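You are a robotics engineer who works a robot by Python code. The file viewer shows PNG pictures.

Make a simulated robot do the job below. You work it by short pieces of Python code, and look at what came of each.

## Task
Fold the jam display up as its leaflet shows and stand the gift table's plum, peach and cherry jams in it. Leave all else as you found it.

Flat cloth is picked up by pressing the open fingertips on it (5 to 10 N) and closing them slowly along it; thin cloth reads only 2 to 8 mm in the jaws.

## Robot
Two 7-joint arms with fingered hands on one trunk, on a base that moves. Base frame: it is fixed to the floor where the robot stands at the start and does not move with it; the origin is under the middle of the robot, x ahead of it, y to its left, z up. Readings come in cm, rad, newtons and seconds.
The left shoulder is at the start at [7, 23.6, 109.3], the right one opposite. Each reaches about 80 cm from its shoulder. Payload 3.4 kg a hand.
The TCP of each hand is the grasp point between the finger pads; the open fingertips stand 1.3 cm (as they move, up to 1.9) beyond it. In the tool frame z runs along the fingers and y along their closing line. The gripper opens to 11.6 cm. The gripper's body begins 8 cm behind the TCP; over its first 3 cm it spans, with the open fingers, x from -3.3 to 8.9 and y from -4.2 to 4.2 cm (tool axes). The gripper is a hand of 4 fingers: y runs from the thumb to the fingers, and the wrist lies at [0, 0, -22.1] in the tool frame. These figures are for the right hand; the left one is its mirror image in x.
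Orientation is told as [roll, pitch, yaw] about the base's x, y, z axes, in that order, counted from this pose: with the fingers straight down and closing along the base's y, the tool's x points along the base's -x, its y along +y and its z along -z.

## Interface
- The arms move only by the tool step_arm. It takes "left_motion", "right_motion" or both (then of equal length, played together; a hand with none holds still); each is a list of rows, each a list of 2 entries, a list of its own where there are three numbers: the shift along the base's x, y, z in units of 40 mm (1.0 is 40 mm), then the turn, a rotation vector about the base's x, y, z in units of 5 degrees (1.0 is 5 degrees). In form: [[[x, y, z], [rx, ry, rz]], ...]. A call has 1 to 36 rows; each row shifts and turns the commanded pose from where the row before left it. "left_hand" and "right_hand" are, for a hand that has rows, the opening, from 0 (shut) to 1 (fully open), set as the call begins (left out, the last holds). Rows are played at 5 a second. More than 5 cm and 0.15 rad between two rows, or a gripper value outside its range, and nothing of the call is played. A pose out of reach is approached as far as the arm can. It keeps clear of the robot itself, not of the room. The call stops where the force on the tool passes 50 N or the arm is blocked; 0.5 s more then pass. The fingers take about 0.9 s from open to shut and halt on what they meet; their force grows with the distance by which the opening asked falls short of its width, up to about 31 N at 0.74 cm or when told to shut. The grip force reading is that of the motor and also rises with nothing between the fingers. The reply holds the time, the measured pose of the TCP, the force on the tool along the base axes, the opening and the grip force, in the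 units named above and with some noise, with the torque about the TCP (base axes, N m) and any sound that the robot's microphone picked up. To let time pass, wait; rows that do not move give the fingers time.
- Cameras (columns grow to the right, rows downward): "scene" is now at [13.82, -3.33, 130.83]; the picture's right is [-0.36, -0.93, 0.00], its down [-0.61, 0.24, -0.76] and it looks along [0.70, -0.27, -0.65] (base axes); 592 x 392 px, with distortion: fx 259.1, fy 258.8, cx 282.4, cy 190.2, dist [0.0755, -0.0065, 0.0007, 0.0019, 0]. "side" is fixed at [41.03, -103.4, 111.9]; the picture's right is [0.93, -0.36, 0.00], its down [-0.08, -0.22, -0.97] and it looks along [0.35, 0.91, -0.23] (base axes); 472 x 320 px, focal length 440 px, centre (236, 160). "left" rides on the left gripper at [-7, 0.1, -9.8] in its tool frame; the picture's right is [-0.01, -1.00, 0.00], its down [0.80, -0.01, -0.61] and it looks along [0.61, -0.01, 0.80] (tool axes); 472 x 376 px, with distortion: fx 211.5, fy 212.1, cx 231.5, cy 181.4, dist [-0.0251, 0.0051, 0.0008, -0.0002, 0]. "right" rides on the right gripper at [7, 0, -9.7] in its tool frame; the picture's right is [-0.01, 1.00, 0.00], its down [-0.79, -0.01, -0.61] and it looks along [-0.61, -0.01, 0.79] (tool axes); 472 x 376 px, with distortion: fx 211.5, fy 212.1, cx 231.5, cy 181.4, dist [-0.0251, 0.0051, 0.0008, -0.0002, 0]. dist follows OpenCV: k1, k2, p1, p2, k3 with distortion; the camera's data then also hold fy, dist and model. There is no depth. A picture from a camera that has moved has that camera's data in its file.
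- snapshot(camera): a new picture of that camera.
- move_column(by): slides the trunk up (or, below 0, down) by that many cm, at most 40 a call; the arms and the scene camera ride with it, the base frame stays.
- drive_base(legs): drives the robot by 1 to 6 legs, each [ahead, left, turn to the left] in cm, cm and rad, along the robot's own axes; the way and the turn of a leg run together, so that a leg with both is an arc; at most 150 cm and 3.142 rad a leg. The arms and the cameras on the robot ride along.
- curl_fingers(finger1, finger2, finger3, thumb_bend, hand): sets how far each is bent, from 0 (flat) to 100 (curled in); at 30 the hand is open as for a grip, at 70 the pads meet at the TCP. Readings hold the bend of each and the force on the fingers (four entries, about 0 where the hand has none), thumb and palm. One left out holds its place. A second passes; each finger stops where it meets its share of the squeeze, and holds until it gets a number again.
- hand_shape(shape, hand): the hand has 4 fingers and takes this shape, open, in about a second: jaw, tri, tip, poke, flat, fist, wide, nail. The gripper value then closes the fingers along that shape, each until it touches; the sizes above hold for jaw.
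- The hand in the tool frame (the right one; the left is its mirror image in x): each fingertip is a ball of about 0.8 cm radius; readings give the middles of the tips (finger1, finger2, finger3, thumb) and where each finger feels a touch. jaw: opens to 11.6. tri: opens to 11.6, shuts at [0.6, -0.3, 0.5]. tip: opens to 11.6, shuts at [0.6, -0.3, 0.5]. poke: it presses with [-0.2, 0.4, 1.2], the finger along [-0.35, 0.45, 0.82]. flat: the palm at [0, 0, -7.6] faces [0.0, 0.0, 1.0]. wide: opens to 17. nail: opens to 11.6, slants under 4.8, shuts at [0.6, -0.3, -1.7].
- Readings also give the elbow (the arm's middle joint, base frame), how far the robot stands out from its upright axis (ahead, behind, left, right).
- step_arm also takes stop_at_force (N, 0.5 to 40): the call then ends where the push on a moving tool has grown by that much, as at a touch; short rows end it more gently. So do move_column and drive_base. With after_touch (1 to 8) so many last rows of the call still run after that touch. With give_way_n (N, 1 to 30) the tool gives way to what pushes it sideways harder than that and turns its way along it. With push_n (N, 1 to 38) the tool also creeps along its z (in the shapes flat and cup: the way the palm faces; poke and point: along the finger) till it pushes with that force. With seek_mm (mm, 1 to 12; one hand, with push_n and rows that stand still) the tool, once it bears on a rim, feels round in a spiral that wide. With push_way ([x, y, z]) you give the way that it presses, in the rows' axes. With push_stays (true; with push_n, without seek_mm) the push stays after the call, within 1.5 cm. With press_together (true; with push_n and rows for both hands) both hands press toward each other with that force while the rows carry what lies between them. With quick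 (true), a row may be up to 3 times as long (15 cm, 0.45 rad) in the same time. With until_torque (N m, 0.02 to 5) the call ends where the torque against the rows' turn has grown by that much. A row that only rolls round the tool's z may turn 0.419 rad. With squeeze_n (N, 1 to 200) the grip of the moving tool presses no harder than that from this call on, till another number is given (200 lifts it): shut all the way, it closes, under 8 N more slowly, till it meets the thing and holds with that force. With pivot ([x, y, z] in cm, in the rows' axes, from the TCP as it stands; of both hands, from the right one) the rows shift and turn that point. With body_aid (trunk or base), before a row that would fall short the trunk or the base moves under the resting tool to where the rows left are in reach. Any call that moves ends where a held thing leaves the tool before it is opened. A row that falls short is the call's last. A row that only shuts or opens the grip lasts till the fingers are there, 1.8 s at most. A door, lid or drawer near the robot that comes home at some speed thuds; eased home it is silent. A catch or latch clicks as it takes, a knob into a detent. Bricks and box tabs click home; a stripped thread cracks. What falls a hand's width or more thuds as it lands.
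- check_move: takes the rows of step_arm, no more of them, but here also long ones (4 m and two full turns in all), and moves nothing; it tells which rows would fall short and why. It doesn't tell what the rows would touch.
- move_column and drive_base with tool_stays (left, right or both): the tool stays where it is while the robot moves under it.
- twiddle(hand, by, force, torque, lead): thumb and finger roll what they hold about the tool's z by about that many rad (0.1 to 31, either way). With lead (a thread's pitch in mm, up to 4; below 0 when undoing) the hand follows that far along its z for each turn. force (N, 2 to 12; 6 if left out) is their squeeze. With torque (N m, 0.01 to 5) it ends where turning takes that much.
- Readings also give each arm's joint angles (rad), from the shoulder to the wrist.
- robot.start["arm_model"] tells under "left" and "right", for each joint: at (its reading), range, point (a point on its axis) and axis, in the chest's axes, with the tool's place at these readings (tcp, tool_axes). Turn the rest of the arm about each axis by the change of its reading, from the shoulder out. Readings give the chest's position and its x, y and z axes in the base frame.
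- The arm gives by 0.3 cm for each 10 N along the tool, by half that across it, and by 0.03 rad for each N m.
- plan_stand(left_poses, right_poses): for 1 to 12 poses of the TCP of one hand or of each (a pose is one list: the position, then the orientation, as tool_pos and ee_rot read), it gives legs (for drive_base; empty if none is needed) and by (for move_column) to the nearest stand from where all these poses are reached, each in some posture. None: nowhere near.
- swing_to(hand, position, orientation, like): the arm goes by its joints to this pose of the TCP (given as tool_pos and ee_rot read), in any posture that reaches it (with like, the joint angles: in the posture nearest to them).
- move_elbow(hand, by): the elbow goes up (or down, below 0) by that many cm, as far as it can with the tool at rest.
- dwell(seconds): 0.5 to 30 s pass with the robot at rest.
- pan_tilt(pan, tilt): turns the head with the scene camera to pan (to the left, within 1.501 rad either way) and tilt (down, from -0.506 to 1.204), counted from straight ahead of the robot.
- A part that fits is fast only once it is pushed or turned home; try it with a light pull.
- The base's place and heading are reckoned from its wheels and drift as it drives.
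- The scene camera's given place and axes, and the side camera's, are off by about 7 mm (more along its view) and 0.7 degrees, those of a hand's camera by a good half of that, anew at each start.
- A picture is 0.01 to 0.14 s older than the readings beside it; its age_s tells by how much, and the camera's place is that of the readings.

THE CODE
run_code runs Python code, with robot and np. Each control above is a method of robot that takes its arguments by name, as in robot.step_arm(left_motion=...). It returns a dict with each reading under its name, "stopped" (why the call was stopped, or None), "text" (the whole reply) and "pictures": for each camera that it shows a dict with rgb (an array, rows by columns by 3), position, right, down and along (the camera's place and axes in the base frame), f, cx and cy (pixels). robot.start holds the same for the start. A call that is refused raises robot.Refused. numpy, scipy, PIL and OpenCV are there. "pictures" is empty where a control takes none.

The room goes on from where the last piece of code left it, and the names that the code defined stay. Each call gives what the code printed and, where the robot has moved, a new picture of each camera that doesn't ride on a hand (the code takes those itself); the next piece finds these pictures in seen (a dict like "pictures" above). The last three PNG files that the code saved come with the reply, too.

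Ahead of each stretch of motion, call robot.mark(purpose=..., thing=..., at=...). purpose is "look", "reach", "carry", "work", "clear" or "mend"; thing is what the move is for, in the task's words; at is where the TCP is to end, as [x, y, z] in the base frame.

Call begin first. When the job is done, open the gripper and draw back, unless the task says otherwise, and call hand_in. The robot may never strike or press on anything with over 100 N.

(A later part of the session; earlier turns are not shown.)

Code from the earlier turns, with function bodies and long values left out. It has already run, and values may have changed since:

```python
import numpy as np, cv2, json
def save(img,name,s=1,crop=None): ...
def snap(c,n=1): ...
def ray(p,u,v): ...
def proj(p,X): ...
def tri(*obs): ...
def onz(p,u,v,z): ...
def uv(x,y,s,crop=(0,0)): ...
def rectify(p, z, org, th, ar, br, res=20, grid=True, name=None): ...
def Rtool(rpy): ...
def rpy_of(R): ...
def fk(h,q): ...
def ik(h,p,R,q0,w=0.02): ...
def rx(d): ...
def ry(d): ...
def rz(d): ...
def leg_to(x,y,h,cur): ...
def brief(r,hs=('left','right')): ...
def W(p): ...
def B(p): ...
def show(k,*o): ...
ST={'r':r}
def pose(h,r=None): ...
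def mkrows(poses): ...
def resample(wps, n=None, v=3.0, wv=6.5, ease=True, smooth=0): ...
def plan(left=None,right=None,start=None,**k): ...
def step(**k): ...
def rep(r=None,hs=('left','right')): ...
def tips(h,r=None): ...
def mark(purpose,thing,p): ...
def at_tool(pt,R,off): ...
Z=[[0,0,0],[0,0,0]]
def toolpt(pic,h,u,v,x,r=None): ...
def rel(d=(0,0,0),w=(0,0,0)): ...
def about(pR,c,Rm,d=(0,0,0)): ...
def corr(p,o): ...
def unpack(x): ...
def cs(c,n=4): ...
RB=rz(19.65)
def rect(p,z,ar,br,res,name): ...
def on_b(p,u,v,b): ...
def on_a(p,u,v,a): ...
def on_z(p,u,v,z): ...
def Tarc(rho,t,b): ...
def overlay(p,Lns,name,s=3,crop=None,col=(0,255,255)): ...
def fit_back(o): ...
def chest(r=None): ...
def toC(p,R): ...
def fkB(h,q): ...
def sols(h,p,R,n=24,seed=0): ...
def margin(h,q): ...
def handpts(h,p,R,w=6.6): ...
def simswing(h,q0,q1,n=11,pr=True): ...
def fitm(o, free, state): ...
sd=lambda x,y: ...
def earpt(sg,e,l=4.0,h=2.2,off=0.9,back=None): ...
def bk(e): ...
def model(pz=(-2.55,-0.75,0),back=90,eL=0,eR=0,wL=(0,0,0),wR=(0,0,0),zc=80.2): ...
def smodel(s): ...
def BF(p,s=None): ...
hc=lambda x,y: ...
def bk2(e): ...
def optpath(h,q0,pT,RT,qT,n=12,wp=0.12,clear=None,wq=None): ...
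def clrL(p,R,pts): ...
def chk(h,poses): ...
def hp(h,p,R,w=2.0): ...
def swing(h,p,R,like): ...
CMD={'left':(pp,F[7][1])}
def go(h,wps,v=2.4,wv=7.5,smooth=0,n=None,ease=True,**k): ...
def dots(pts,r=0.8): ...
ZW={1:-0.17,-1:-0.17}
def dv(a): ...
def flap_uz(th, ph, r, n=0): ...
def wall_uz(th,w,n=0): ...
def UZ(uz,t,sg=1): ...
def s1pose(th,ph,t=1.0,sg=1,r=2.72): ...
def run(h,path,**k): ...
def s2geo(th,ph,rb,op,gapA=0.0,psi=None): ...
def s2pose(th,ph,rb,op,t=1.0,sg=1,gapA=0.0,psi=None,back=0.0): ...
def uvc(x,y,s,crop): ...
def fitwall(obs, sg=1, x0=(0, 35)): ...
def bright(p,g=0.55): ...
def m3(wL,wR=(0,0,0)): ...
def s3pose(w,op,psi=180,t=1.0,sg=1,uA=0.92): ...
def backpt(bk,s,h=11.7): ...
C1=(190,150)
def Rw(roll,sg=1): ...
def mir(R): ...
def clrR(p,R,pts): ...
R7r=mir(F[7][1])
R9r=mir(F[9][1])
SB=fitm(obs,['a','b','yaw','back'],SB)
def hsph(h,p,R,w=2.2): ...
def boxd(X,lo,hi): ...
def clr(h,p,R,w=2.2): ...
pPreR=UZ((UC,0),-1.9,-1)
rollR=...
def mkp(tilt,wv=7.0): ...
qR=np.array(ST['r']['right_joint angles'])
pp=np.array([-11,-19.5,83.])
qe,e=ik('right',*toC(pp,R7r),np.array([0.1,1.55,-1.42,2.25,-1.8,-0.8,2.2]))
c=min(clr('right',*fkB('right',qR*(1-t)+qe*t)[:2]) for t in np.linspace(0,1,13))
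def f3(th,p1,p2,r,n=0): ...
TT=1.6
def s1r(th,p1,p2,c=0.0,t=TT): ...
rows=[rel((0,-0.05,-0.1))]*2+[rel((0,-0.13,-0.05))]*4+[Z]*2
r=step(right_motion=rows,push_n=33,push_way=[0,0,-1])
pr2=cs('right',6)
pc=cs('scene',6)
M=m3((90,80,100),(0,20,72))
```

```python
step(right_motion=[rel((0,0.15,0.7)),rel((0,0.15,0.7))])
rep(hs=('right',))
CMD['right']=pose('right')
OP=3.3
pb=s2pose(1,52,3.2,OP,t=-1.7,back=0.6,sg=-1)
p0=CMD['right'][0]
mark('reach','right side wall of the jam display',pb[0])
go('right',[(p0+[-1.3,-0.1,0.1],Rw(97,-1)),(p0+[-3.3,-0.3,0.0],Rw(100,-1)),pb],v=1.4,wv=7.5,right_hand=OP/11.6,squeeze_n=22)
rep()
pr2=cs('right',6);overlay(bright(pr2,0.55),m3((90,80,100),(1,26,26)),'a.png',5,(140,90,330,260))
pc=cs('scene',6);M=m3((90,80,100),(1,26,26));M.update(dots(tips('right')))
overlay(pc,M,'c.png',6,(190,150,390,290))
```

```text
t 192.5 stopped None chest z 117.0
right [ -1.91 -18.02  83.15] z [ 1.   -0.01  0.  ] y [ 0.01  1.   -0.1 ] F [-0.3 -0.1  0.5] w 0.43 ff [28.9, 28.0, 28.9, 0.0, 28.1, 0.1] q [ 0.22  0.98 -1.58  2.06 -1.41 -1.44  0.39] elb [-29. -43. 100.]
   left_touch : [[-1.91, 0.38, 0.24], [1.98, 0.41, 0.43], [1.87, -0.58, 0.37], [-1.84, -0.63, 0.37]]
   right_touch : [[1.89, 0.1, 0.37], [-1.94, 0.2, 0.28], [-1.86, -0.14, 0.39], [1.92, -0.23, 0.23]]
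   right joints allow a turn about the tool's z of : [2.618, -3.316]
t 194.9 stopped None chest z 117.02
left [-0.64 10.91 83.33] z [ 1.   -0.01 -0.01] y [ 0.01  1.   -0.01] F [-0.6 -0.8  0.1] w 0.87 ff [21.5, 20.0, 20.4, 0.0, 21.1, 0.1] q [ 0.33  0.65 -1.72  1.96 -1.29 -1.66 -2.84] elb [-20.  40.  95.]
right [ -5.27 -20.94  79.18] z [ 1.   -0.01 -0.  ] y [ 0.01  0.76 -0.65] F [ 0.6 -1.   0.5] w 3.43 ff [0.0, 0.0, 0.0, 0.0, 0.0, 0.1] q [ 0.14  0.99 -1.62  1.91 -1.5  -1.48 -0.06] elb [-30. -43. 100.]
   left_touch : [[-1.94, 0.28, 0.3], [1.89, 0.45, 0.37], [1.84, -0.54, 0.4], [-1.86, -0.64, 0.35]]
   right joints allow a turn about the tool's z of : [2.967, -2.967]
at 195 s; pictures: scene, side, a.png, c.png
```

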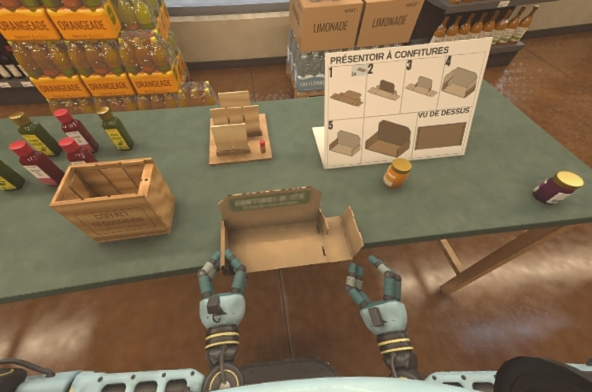

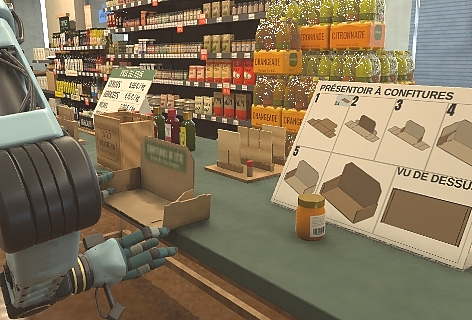

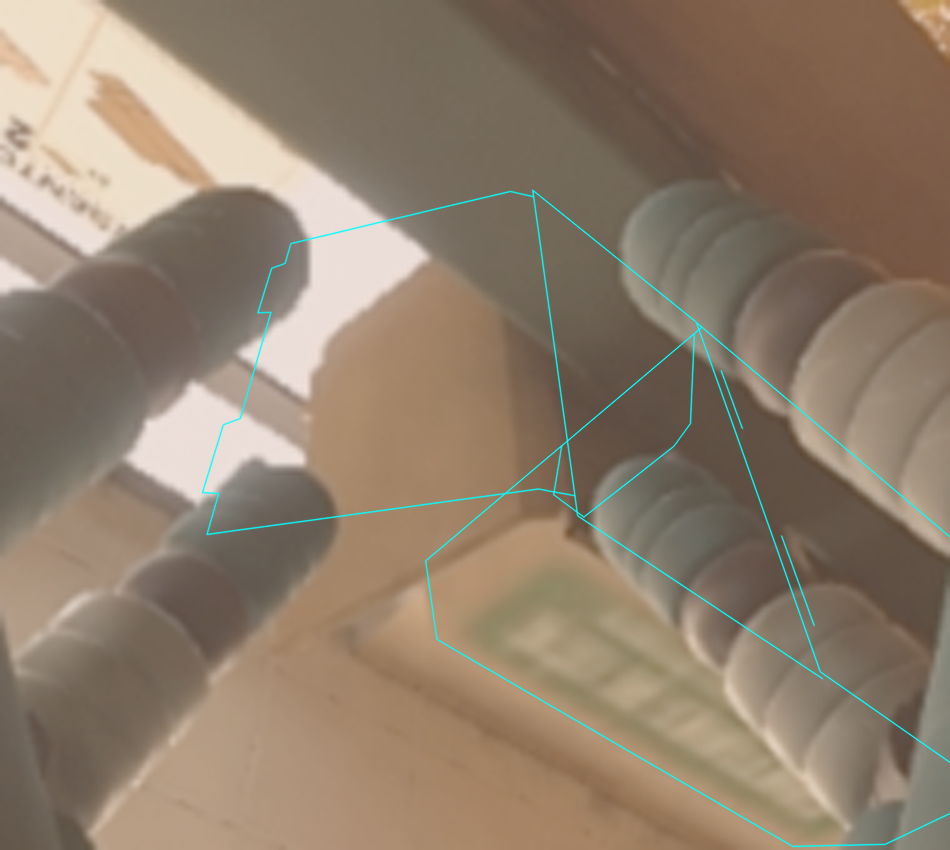

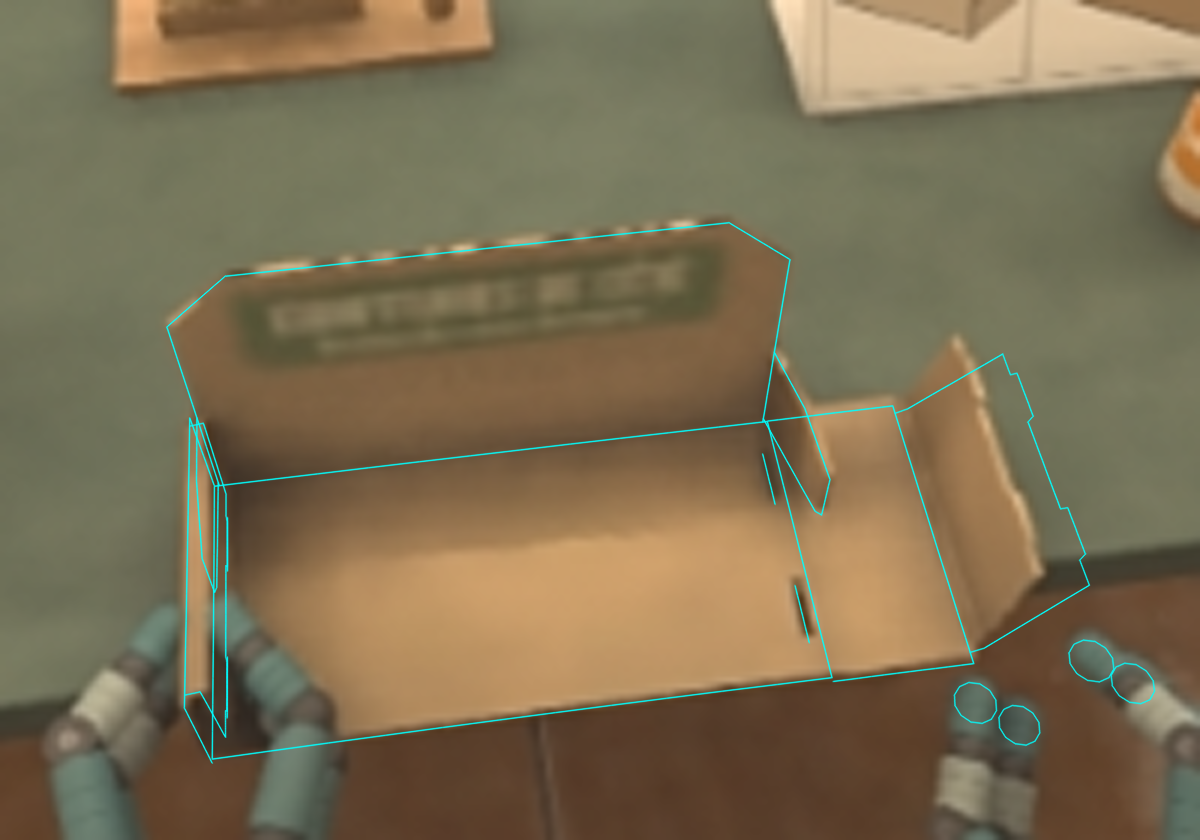

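```python
fw=fitwall([(pc,uvc(1042,575,6,C1),'f',5.15,0.6),(pc,uvc(958,335,6,C1),'f',5.15,10.7),(pr2,uvc(268,668,5,(140,90)),'f',5.15,0.6),(pr2,uvc(568,535,5,(140,90)),'w',5.45,-0.15)],sg=-1,x0=(2,75));print(fw)
th0,ph0=fw[0];th0=max(0,min(th0,5));ph0=fw[0].sum()-th0
TT=1.8
go('right',[s2pose(th0,ph0,3.2,OP,t=-1.0,back=0.7,sg=-1),s2pose(th0,ph0,3.2,OP,t=TT,back=0.55,sg=-1)],v=1.3,wv=7.5,stop_at_force=5)
rep(hs=('right',))
if ST['r']['stopped'] is None:
    wp=[s2pose(th,ph,3.2,OP,t=TT,sg=-1) for th,ph in [(th0,ph0),(12,88),(27,97),(45,103),(68,105)]]+[s2pose(80,111,3.25,OP,t=TT,sg=-1,psi=150),s2pose(86,121,3.3,OP,t=TT,sg=-1,psi=160),s2pose(88,132,3.35,OP,t=TT,sg=-1,psi=168)]
    mark('work','right side wall of the jam display',s3pose(2.4,0.9,sg=-1)[0])
    go('right',wp,v=0.9,wv=7.0)
    rep(); print((RB.T@np.array(ST['r']['right_torque'])).round(3))
pr2=cs('right',6);overlay(bright(pr2,0.7),m3((90,80,100),(88,66,66)),'a.png',2.5)
save(bright(pr2,0.7)['rgb'],'b.png',8,(160,130,290,280))
pc=cs('scene',6);M=m3((90,80,100),(88,66,66));M.update(dots(tips('right')))
overlay(pc,M,'c.png',6,(190,150,390,290))
```

```text
(array([ 6.3, 73.7]), array([-0.9, -0.4, -0.7,  0.5,  1.2, -2.5, -2.7,  0.3]))
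t 197.4 stopped None chest z 117.05
right [ -1.89 -21.04  80.78] z [ 1.   -0.01  0.  ] y [ 0.01  0.47 -0.88] F [-0.6 -0.3 -0.3] w 3.43 ff [0.0, 0.0, 0.0, 0.0, 0.0, 0.0] q [ 0.23  1.01 -1.6   1.95 -1.43 -1.42 -0.46] elb [-29. -43. 101.]
   left_touch : [[-1.89, 0.29, 0.2], [1.85, 0.43, 0.32], [1.88, -0.61, 0.42], [-1.69, -0.51, 0.36]]
   right joints allow a turn about the tool's z of : [3.491, -2.443]
t 201.7 stopped None chest z 117.06
left [-0.62 10.95 83.34] z [ 1.   -0.01 -0.  ] y [ 0.01  1.   -0.01] F [ 0.8 -0.1  0.2] w 0.83 ff [18.2, 22.0, 18.9, 0.0, 21.3, 0.1] q [ 0.33  0.65 -1.72  1.95 -1.29 -1.66 -2.84] elb [-20.  40.  95.]
right [ -1.7  -12.01  86.  ] z [ 1.   -0.01  0.  ] y [-0.01 -0.98 -0.2 ] F [0.9 0.2 3.8] w 3.41 ff [0.1, 0.7, 3.4, 0.0, 0.0, 0.0] q [ 0.3   0.82 -1.66  2.11 -1.34 -1.52 -2.65] elb [-27. -40.  97.]
   left_touch : [[-1.87, 0.3, 0.34], [1.9, 0.44, 0.4], [1.95, -0.48, 0.32], [-1.86, -0.57, 0.42]]
   right_touch : [None, [-1.83, 1.61, 0.45], [-2.32, -2.19, 0.51], None]
   right joints allow a turn about the tool's z of : [5.585, -0.349]
[ 0.088 -0.021  0.   ]
at 202 s; pictures: scene, side, a.png, b.png, c.png
```

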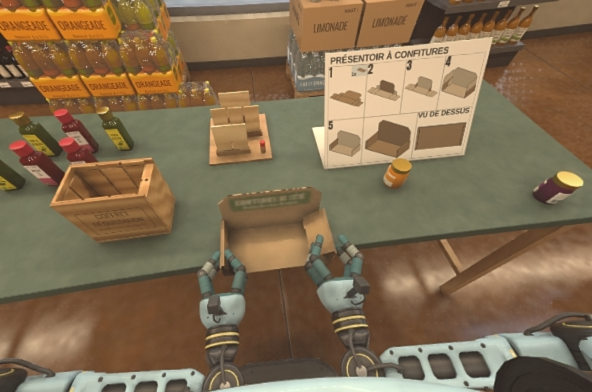

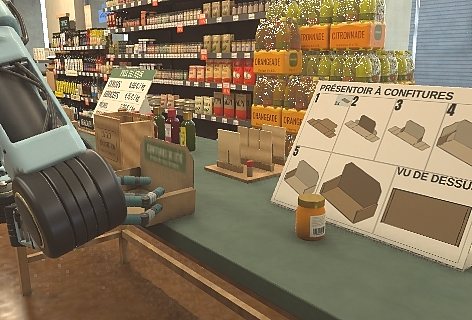

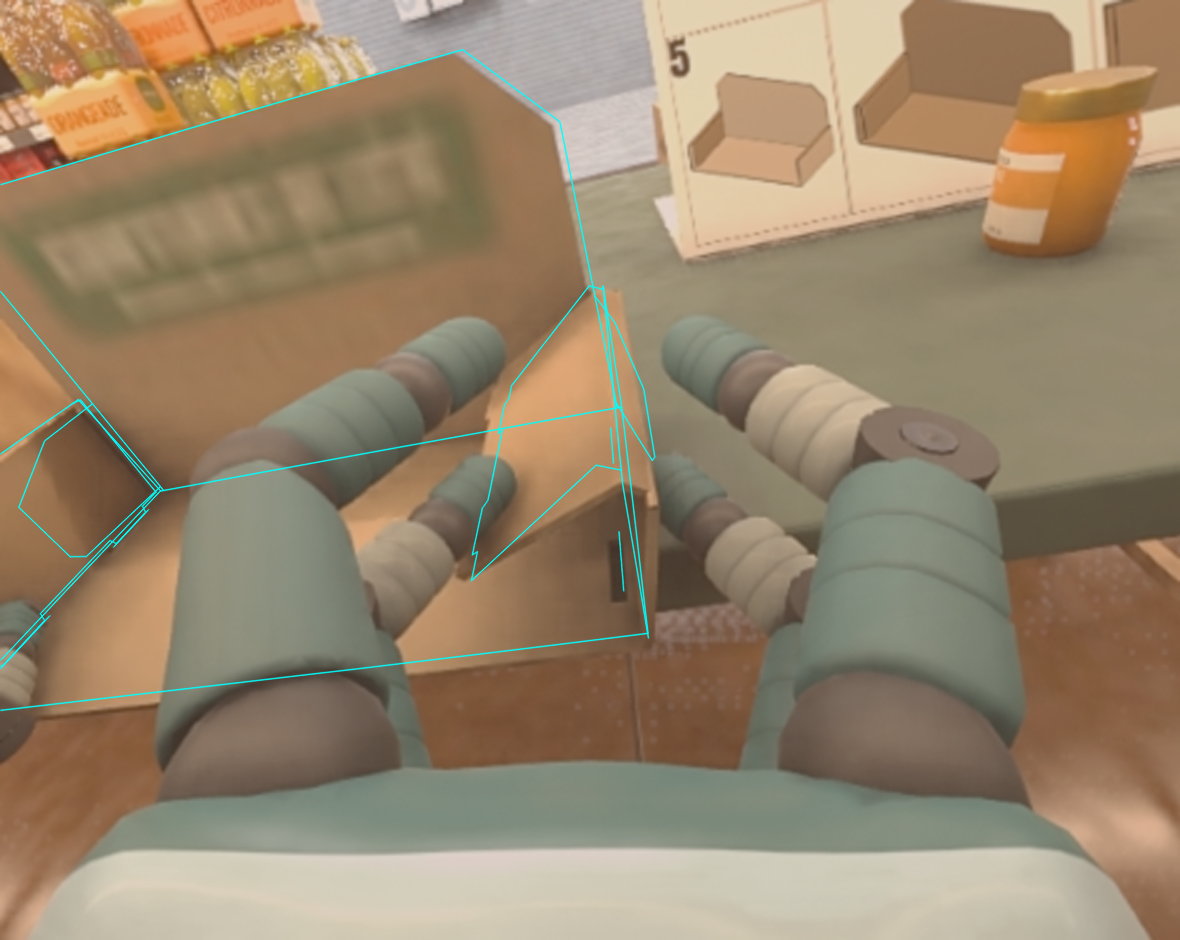

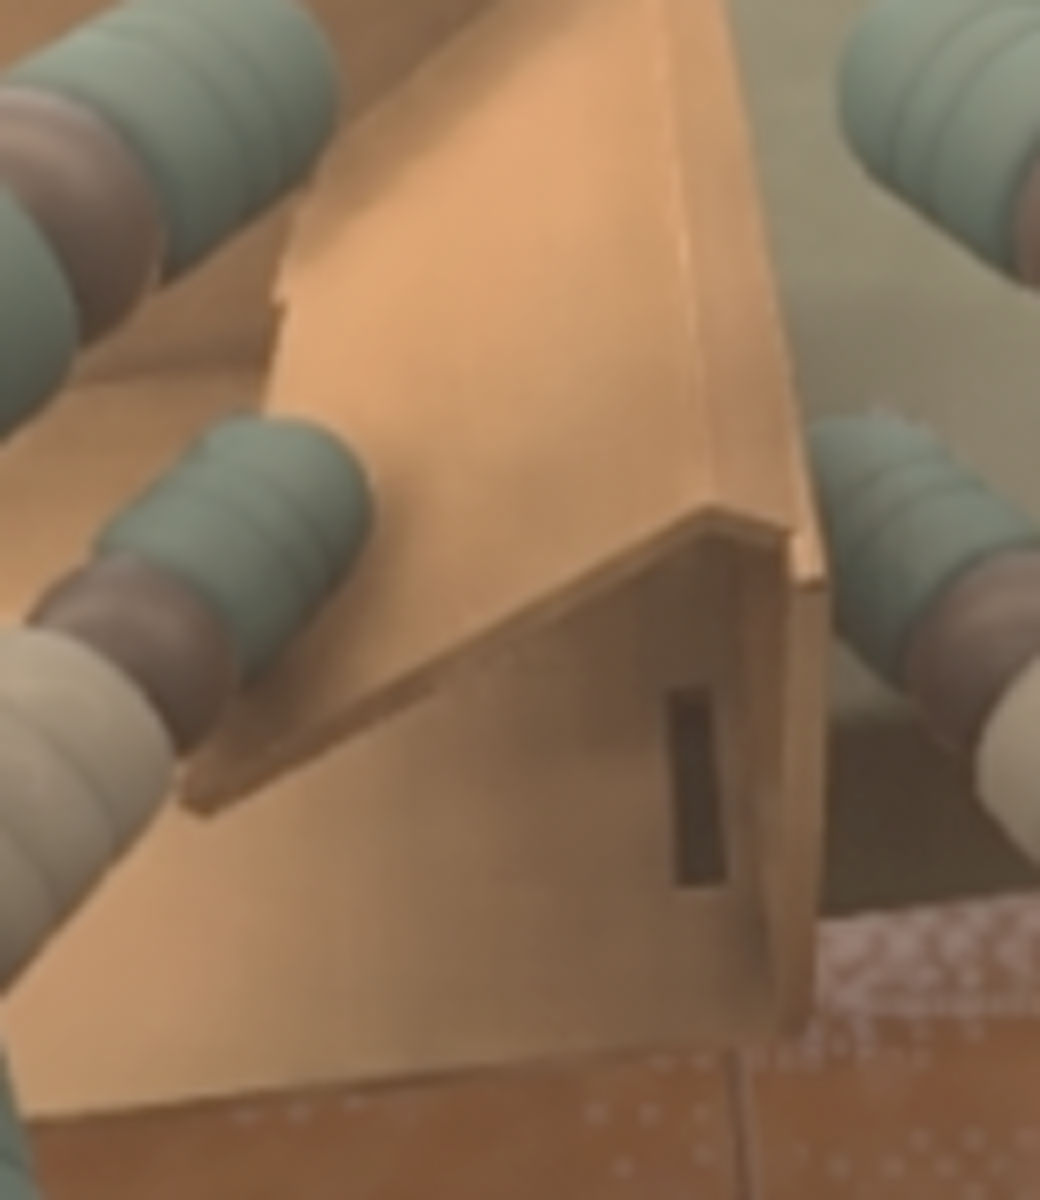

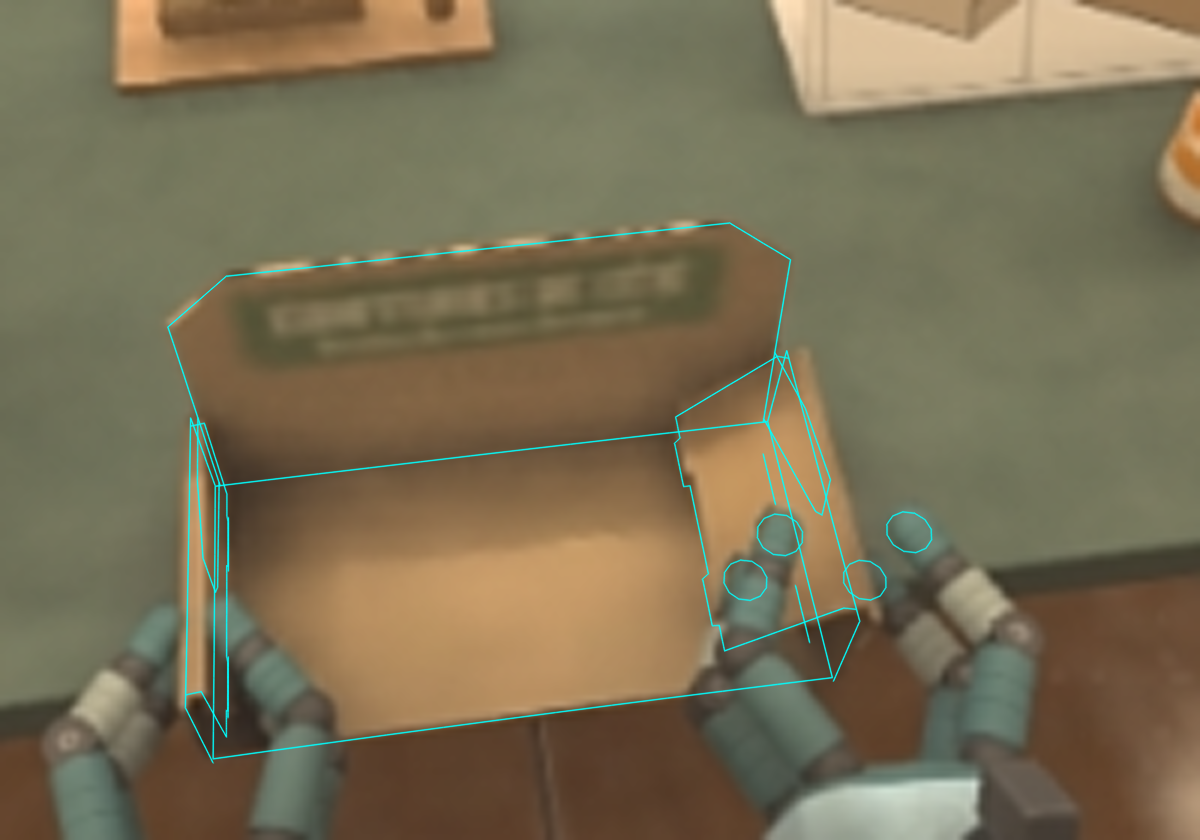

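```python
CMD['right']=(pose('right')[0]+[0,0,-0.06],CMD['right'][1])
go('right',[s3pose(3.3,3.4,178,t=2.2,sg=-1,uA=1.2)],n=3,stop_at_force=8)
rep(hs=('right',))
pr2=cs('right',6);save(bright(pr2,0.7)['rgb'],'a.png',8,(160,130,290,280))
if ST['r']['stopped'] is None and max(ST['r']['right_finger forces'])<7:
    go('right',[s3pose(2.75,2.3,182,t=2.6,sg=-1,uA=1.2)],n=2,right_hand=2.3/11.6)
    rep(hs=('right',))
    pr2=cs('right',6);save(bright(pr2,0.7)['rgb'],'b.png',8,(160,120,290,280))
```

```text
t 202.9 stopped None chest z 117.06
right [ -1.36 -11.21  85.42] z [ 1.   -0.01  0.  ] y [-0.01 -1.   -0.03] F [-0.8 -0.5  2.4] w 3.34 ff [0.0, 0.4, 1.5, 0.0, 0.0, 0.0] q [ 0.31  0.78 -1.66  2.07 -1.33 -1.52 -2.82] elb [-26. -39.  97.]
   left_touch : [[-1.96, 0.43, 0.44], [1.94, 0.37, 0.46], [1.86, -0.5, 0.4], [-1.79, -0.59, 0.44]]
   right_touch : [None, [-1.83, 1.7, 0.6], [-2.3, -1.88, 0.5], None]
   right joints allow a turn about the tool's z of : [5.76, -0.175]
t 203.9 stopped None chest z 117.06
right [ -0.86 -11.61  84.79] z [ 1.   -0.01 -0.  ] y [-0.01 -1.    0.04] F [-1.4  0.3  1.1] w 2.1 ff [0.1, 0.8, 1.6, 0.0, 0.0, 0.1] q [ 0.32  0.78 -1.66  2.05 -1.32 -1.5  -2.87] elb [-26. -39.  97.]
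   left_touch : [[-1.97, 0.38, 0.28], [1.92, 0.38, 0.46], [1.95, -0.52, 0.39], [-1.83, -0.53, 0.39]]
   right_touch : [None, [-1.77, 0.95, 0.43], [-2.16, -0.93, 0.31], None]
   right joints allow a turn about the tool's z of : [5.76, -0.175]
at 204 s; pictures: scene, side, a.png, b.png
```

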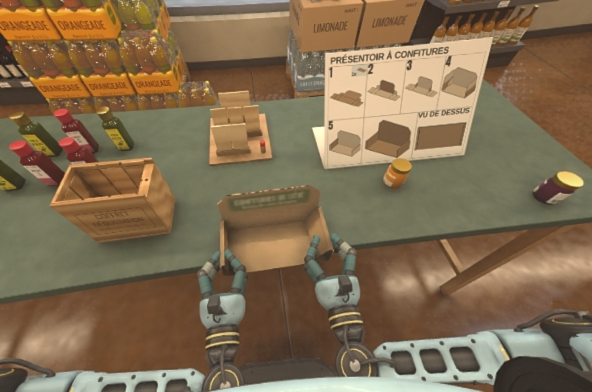

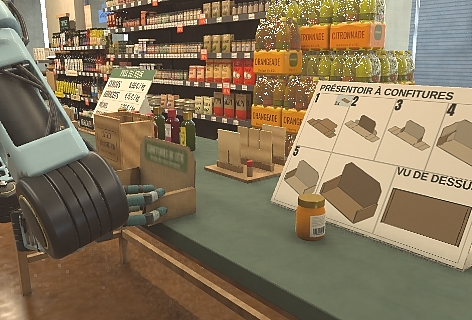

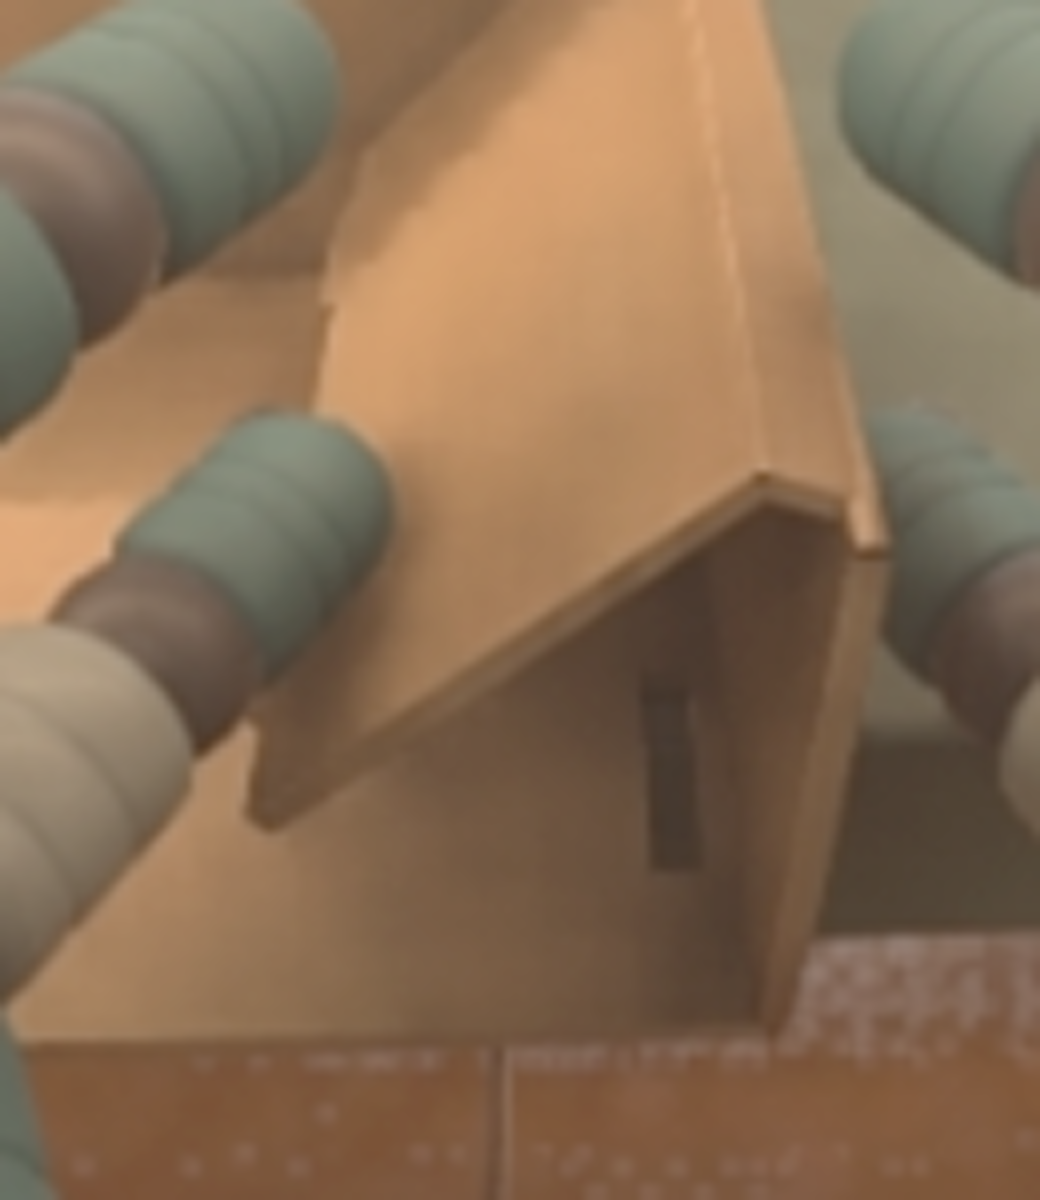

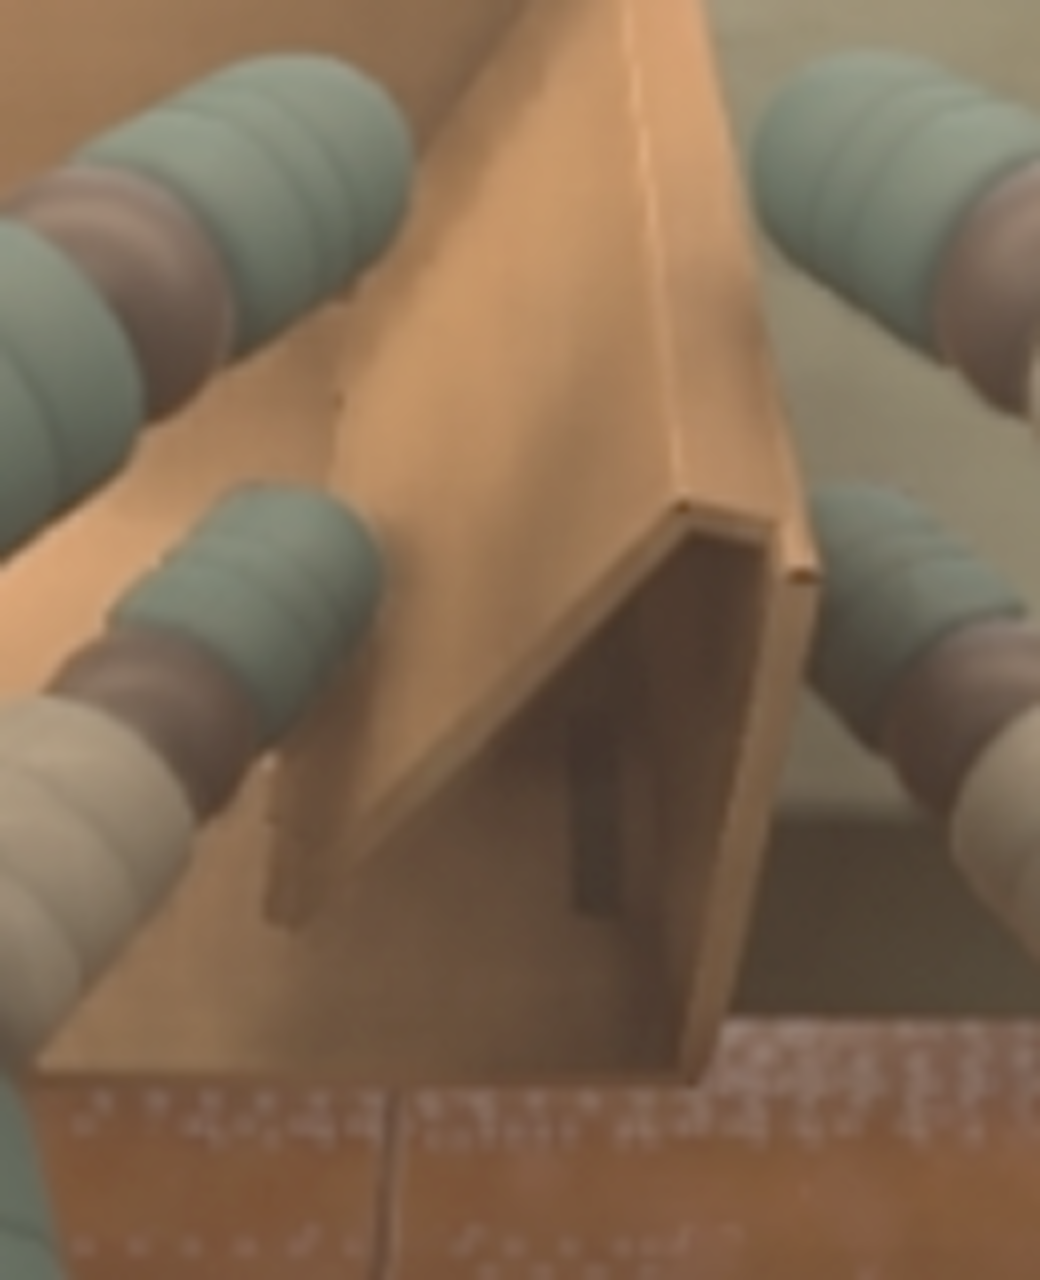

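```python
print(ST['r']['right_fingertips'],ST['r']['right_bend'])
r=robot.snapshot(camera='right'); print([k for k in r.keys()]); print(r['text'][:1500])
```

```text
[[2.01, 1.02, 0.1], [-1.87, 1.66, 0.39], [-1.91, -1.46, 0.35], [1.92, -1.39, 0.21]] [70.0, 64.0, 66.0, 63.0]
['stopped', 'text', 'taken', 'pictures']
taken
at 204 s; pictures: none, as the robot has not moved
```

```python
pr2=cs('right',4)
T=tips('right');p,R=pose('right')
L={}
for i,c_ in enumerate(T): L[i]=np.array([c_+0.8*(R[:,0]*np.cos(t)+R[:,1]*np.sin(t)) for t in np.linspace(0,2*np.pi,17)])
overlay(bright(pr2,0.7),L,'a.png',6,(150,110,320,280))
print(pr2.get('age_s'))
```

```text
0.047
at 204 s; pictures: a.png
```

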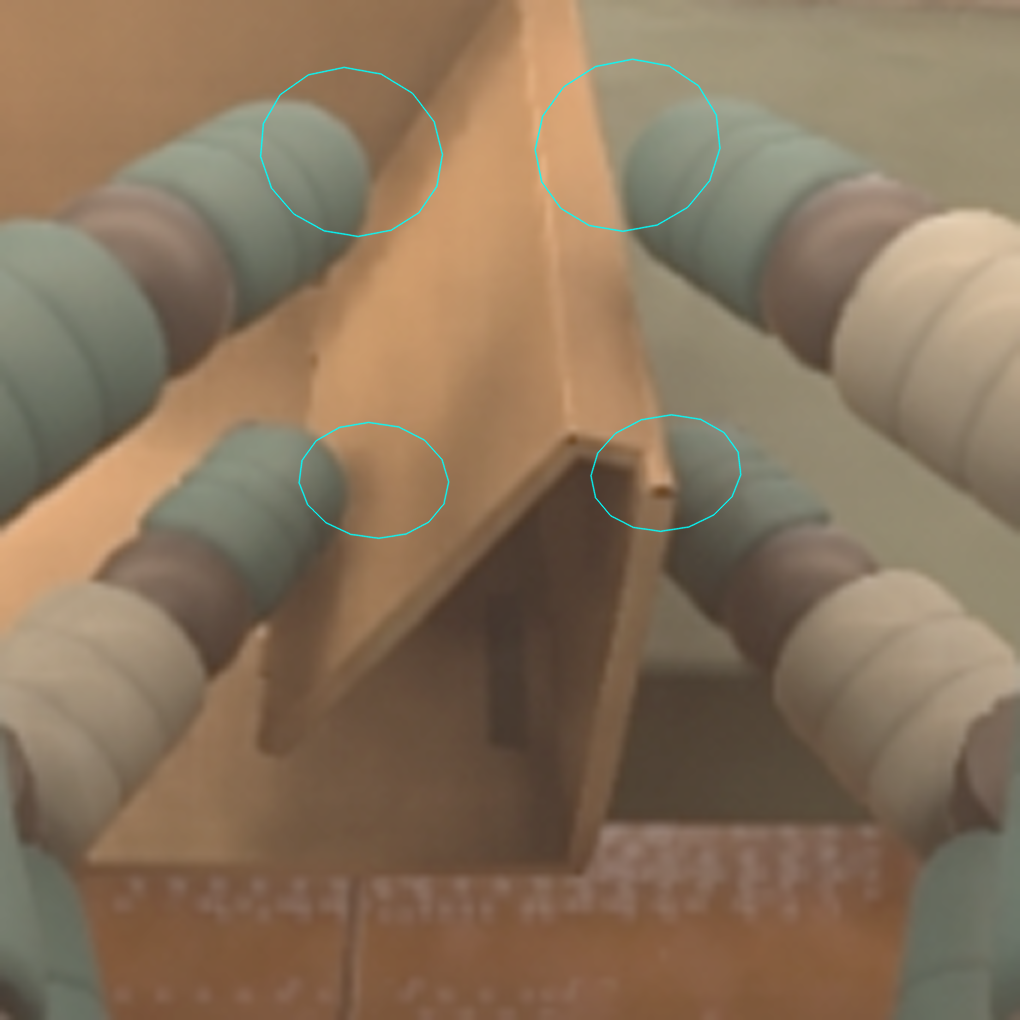

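```python
tg=s3pose(2.85,0.95,182,t=2.8,sg=-1,uA=1.15)
step(right_motion=mkrows([CMD['right'],((CMD['right'][0]+tg[0])/2,tg[1]),tg])+[Z]*3,right_hand=0.0,squeeze_n=16);CMD['right']=tg
rep();print(ST['r']['right_fingertips'])
pr2=cs('right',6);save(bright(pr2,0.7)['rgb'],'b.png',8,(170,110,300,280))
pc=cs('scene',6);overlay(pc,m3((90,80,100),(90,80,100)),'c.png',6,(190,150,390,290))
```

```text
t 205.9 stopped None chest z 117.06
left [-0.58 10.95 83.34] z [ 1.   -0.01 -0.01] y [ 0.01  1.   -0.01] F [-0.4 -0.4  1. ] w 0.84 ff [18.9, 21.8, 21.2, 0.0, 19.5, 0.0] q [ 0.33  0.65 -1.72  1.95 -1.29 -1.66 -2.84] elb [-20.  40.  95.]
right [ -0.63 -12.24  84.68] z [ 1.   -0.01 -0.  ] y [-0.01 -1.    0.04] F [-0.1  0.  -0.5] w 0.66 ff [0.0, 8.2, 6.5, 0.1, 0.0, 0.1] q [ 0.32  0.8  -1.66  2.05 -1.32 -1.5  -2.86] elb [-26. -40.  97.]
   left_mean force : [0.65, -1.32, 1.1]
   left_touch : [[-1.96, 0.41, 0.34], [1.95, 0.39, 0.42], [1.92, -0.62, 0.27], [-1.82, -0.58, 0.35]]
   right_mean force : [-0.72, 1.31, 0.03]
   right_touch : [None, [-1.8, 0.44, 0.23], [-1.92, -0.91, 0.26], None]
   right joints allow a turn about the tool's z of : [5.76, -0.175]
[[1.97, 0.5, 0.4], [-1.91, 0.91, 0.18], [-1.91, -1.46, 0.35], [1.88, -0.64, 0.36]]
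at 206 s; pictures: scene, side, b.png, c.png
```

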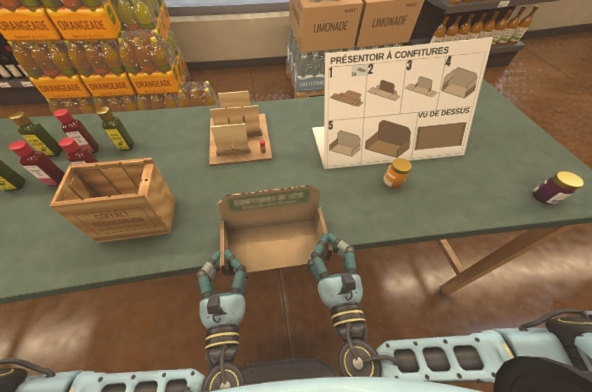

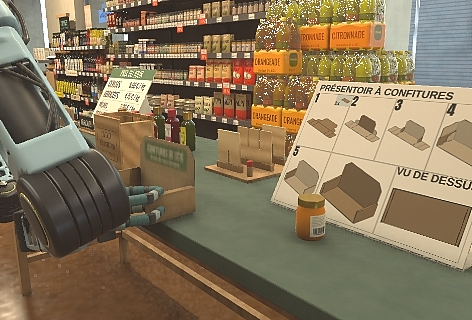

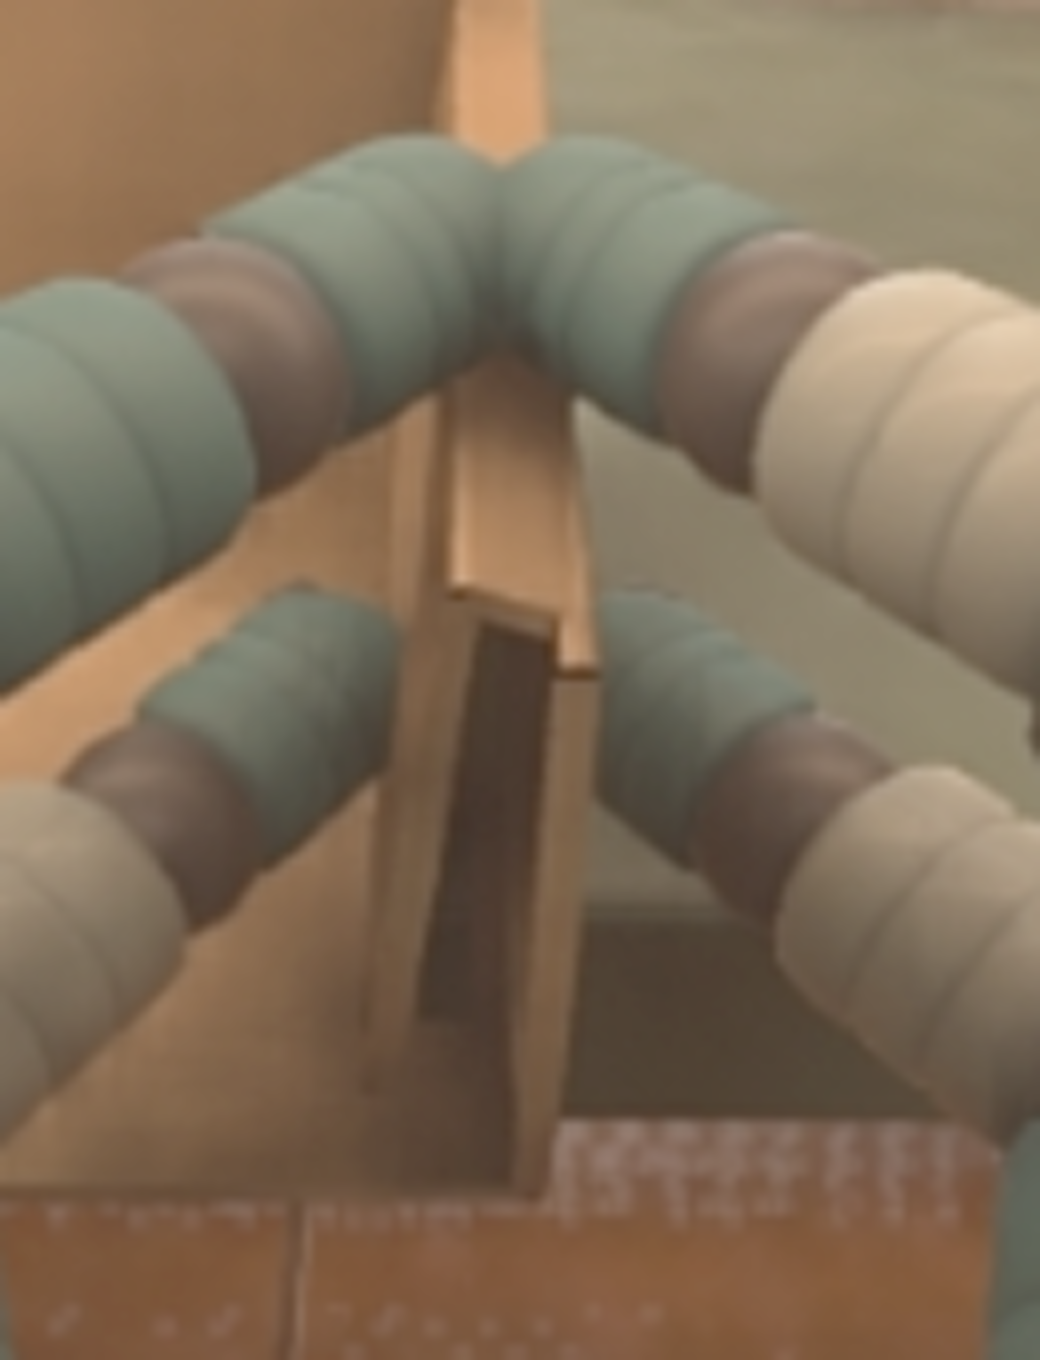

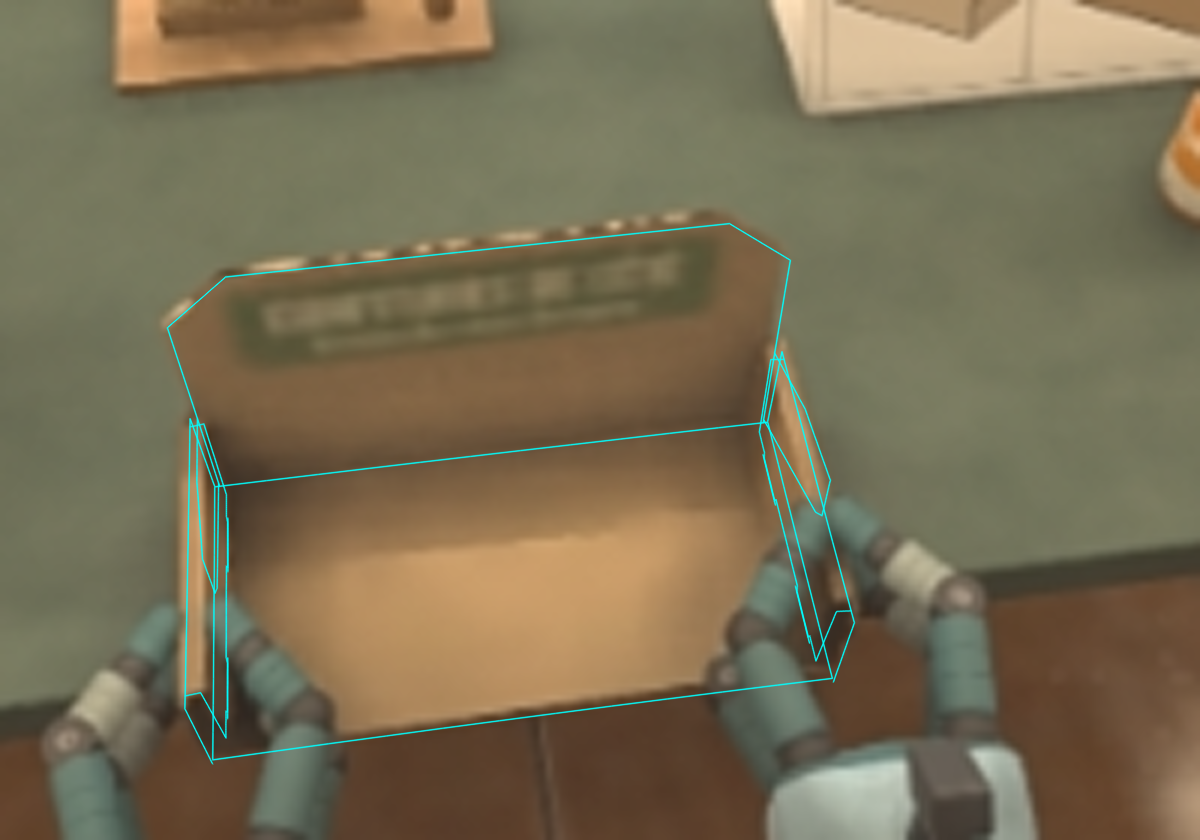

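```python
step(right_motion=[Z]*4,right_hand=0.0,squeeze_n=26)
rep();print(ST['r']['right_fingertips'])
pr2=cs('right',6);save(bright(pr2,0.7)['rgb'],'b.png',8,(170,110,300,280))
```

```text
t 206.8 stopped None chest z 117.06
left [-0.59 10.97 83.34] z [ 1.   -0.01 -0.01] y [ 0.01  1.   -0.01] F [-0.4  0.8  1.4] w 0.84 ff [19.1, 22.5, 20.6, 0.1, 19.5, 0.0] q [ 0.33  0.65 -1.72  1.95 -1.29 -1.66 -2.84] elb [-20.  40.  95.]
right [ -0.64 -12.24  84.69] z [ 1.   -0.01 -0.  ] y [-0.01 -1.    0.04] F [ 0.4 -0.8 -0.5] w 0.68 ff [0.1, 20.6, 17.3, 0.0, 0.0, 0.0] q [ 0.32  0.8  -1.66  2.06 -1.32 -1.5  -2.86] elb [-26. -40.  97.]
   left_mean force : [-0.22, 1.13, 0.9]
   left_touch : [[-1.95, 0.4, 0.3], [1.92, 0.46, 0.39], [1.86, -0.49, 0.38], [-1.84, -0.6, 0.42]]
   right_mean force : [0.3, -0.92, 0.02]
   right_touch : [None, [-1.84, 0.28, 0.15], [-1.91, -0.62, 0.13], None]
   right joints allow a turn about the tool's z of : [5.76, -0.175]
[[1.92, 0.34, 0.32], [-1.84, 0.79, 0.09], [-1.94, -1.06, 0.17], [1.87, -0.52, 0.28]]
at 207 s; pictures: scene, side, b.png
```

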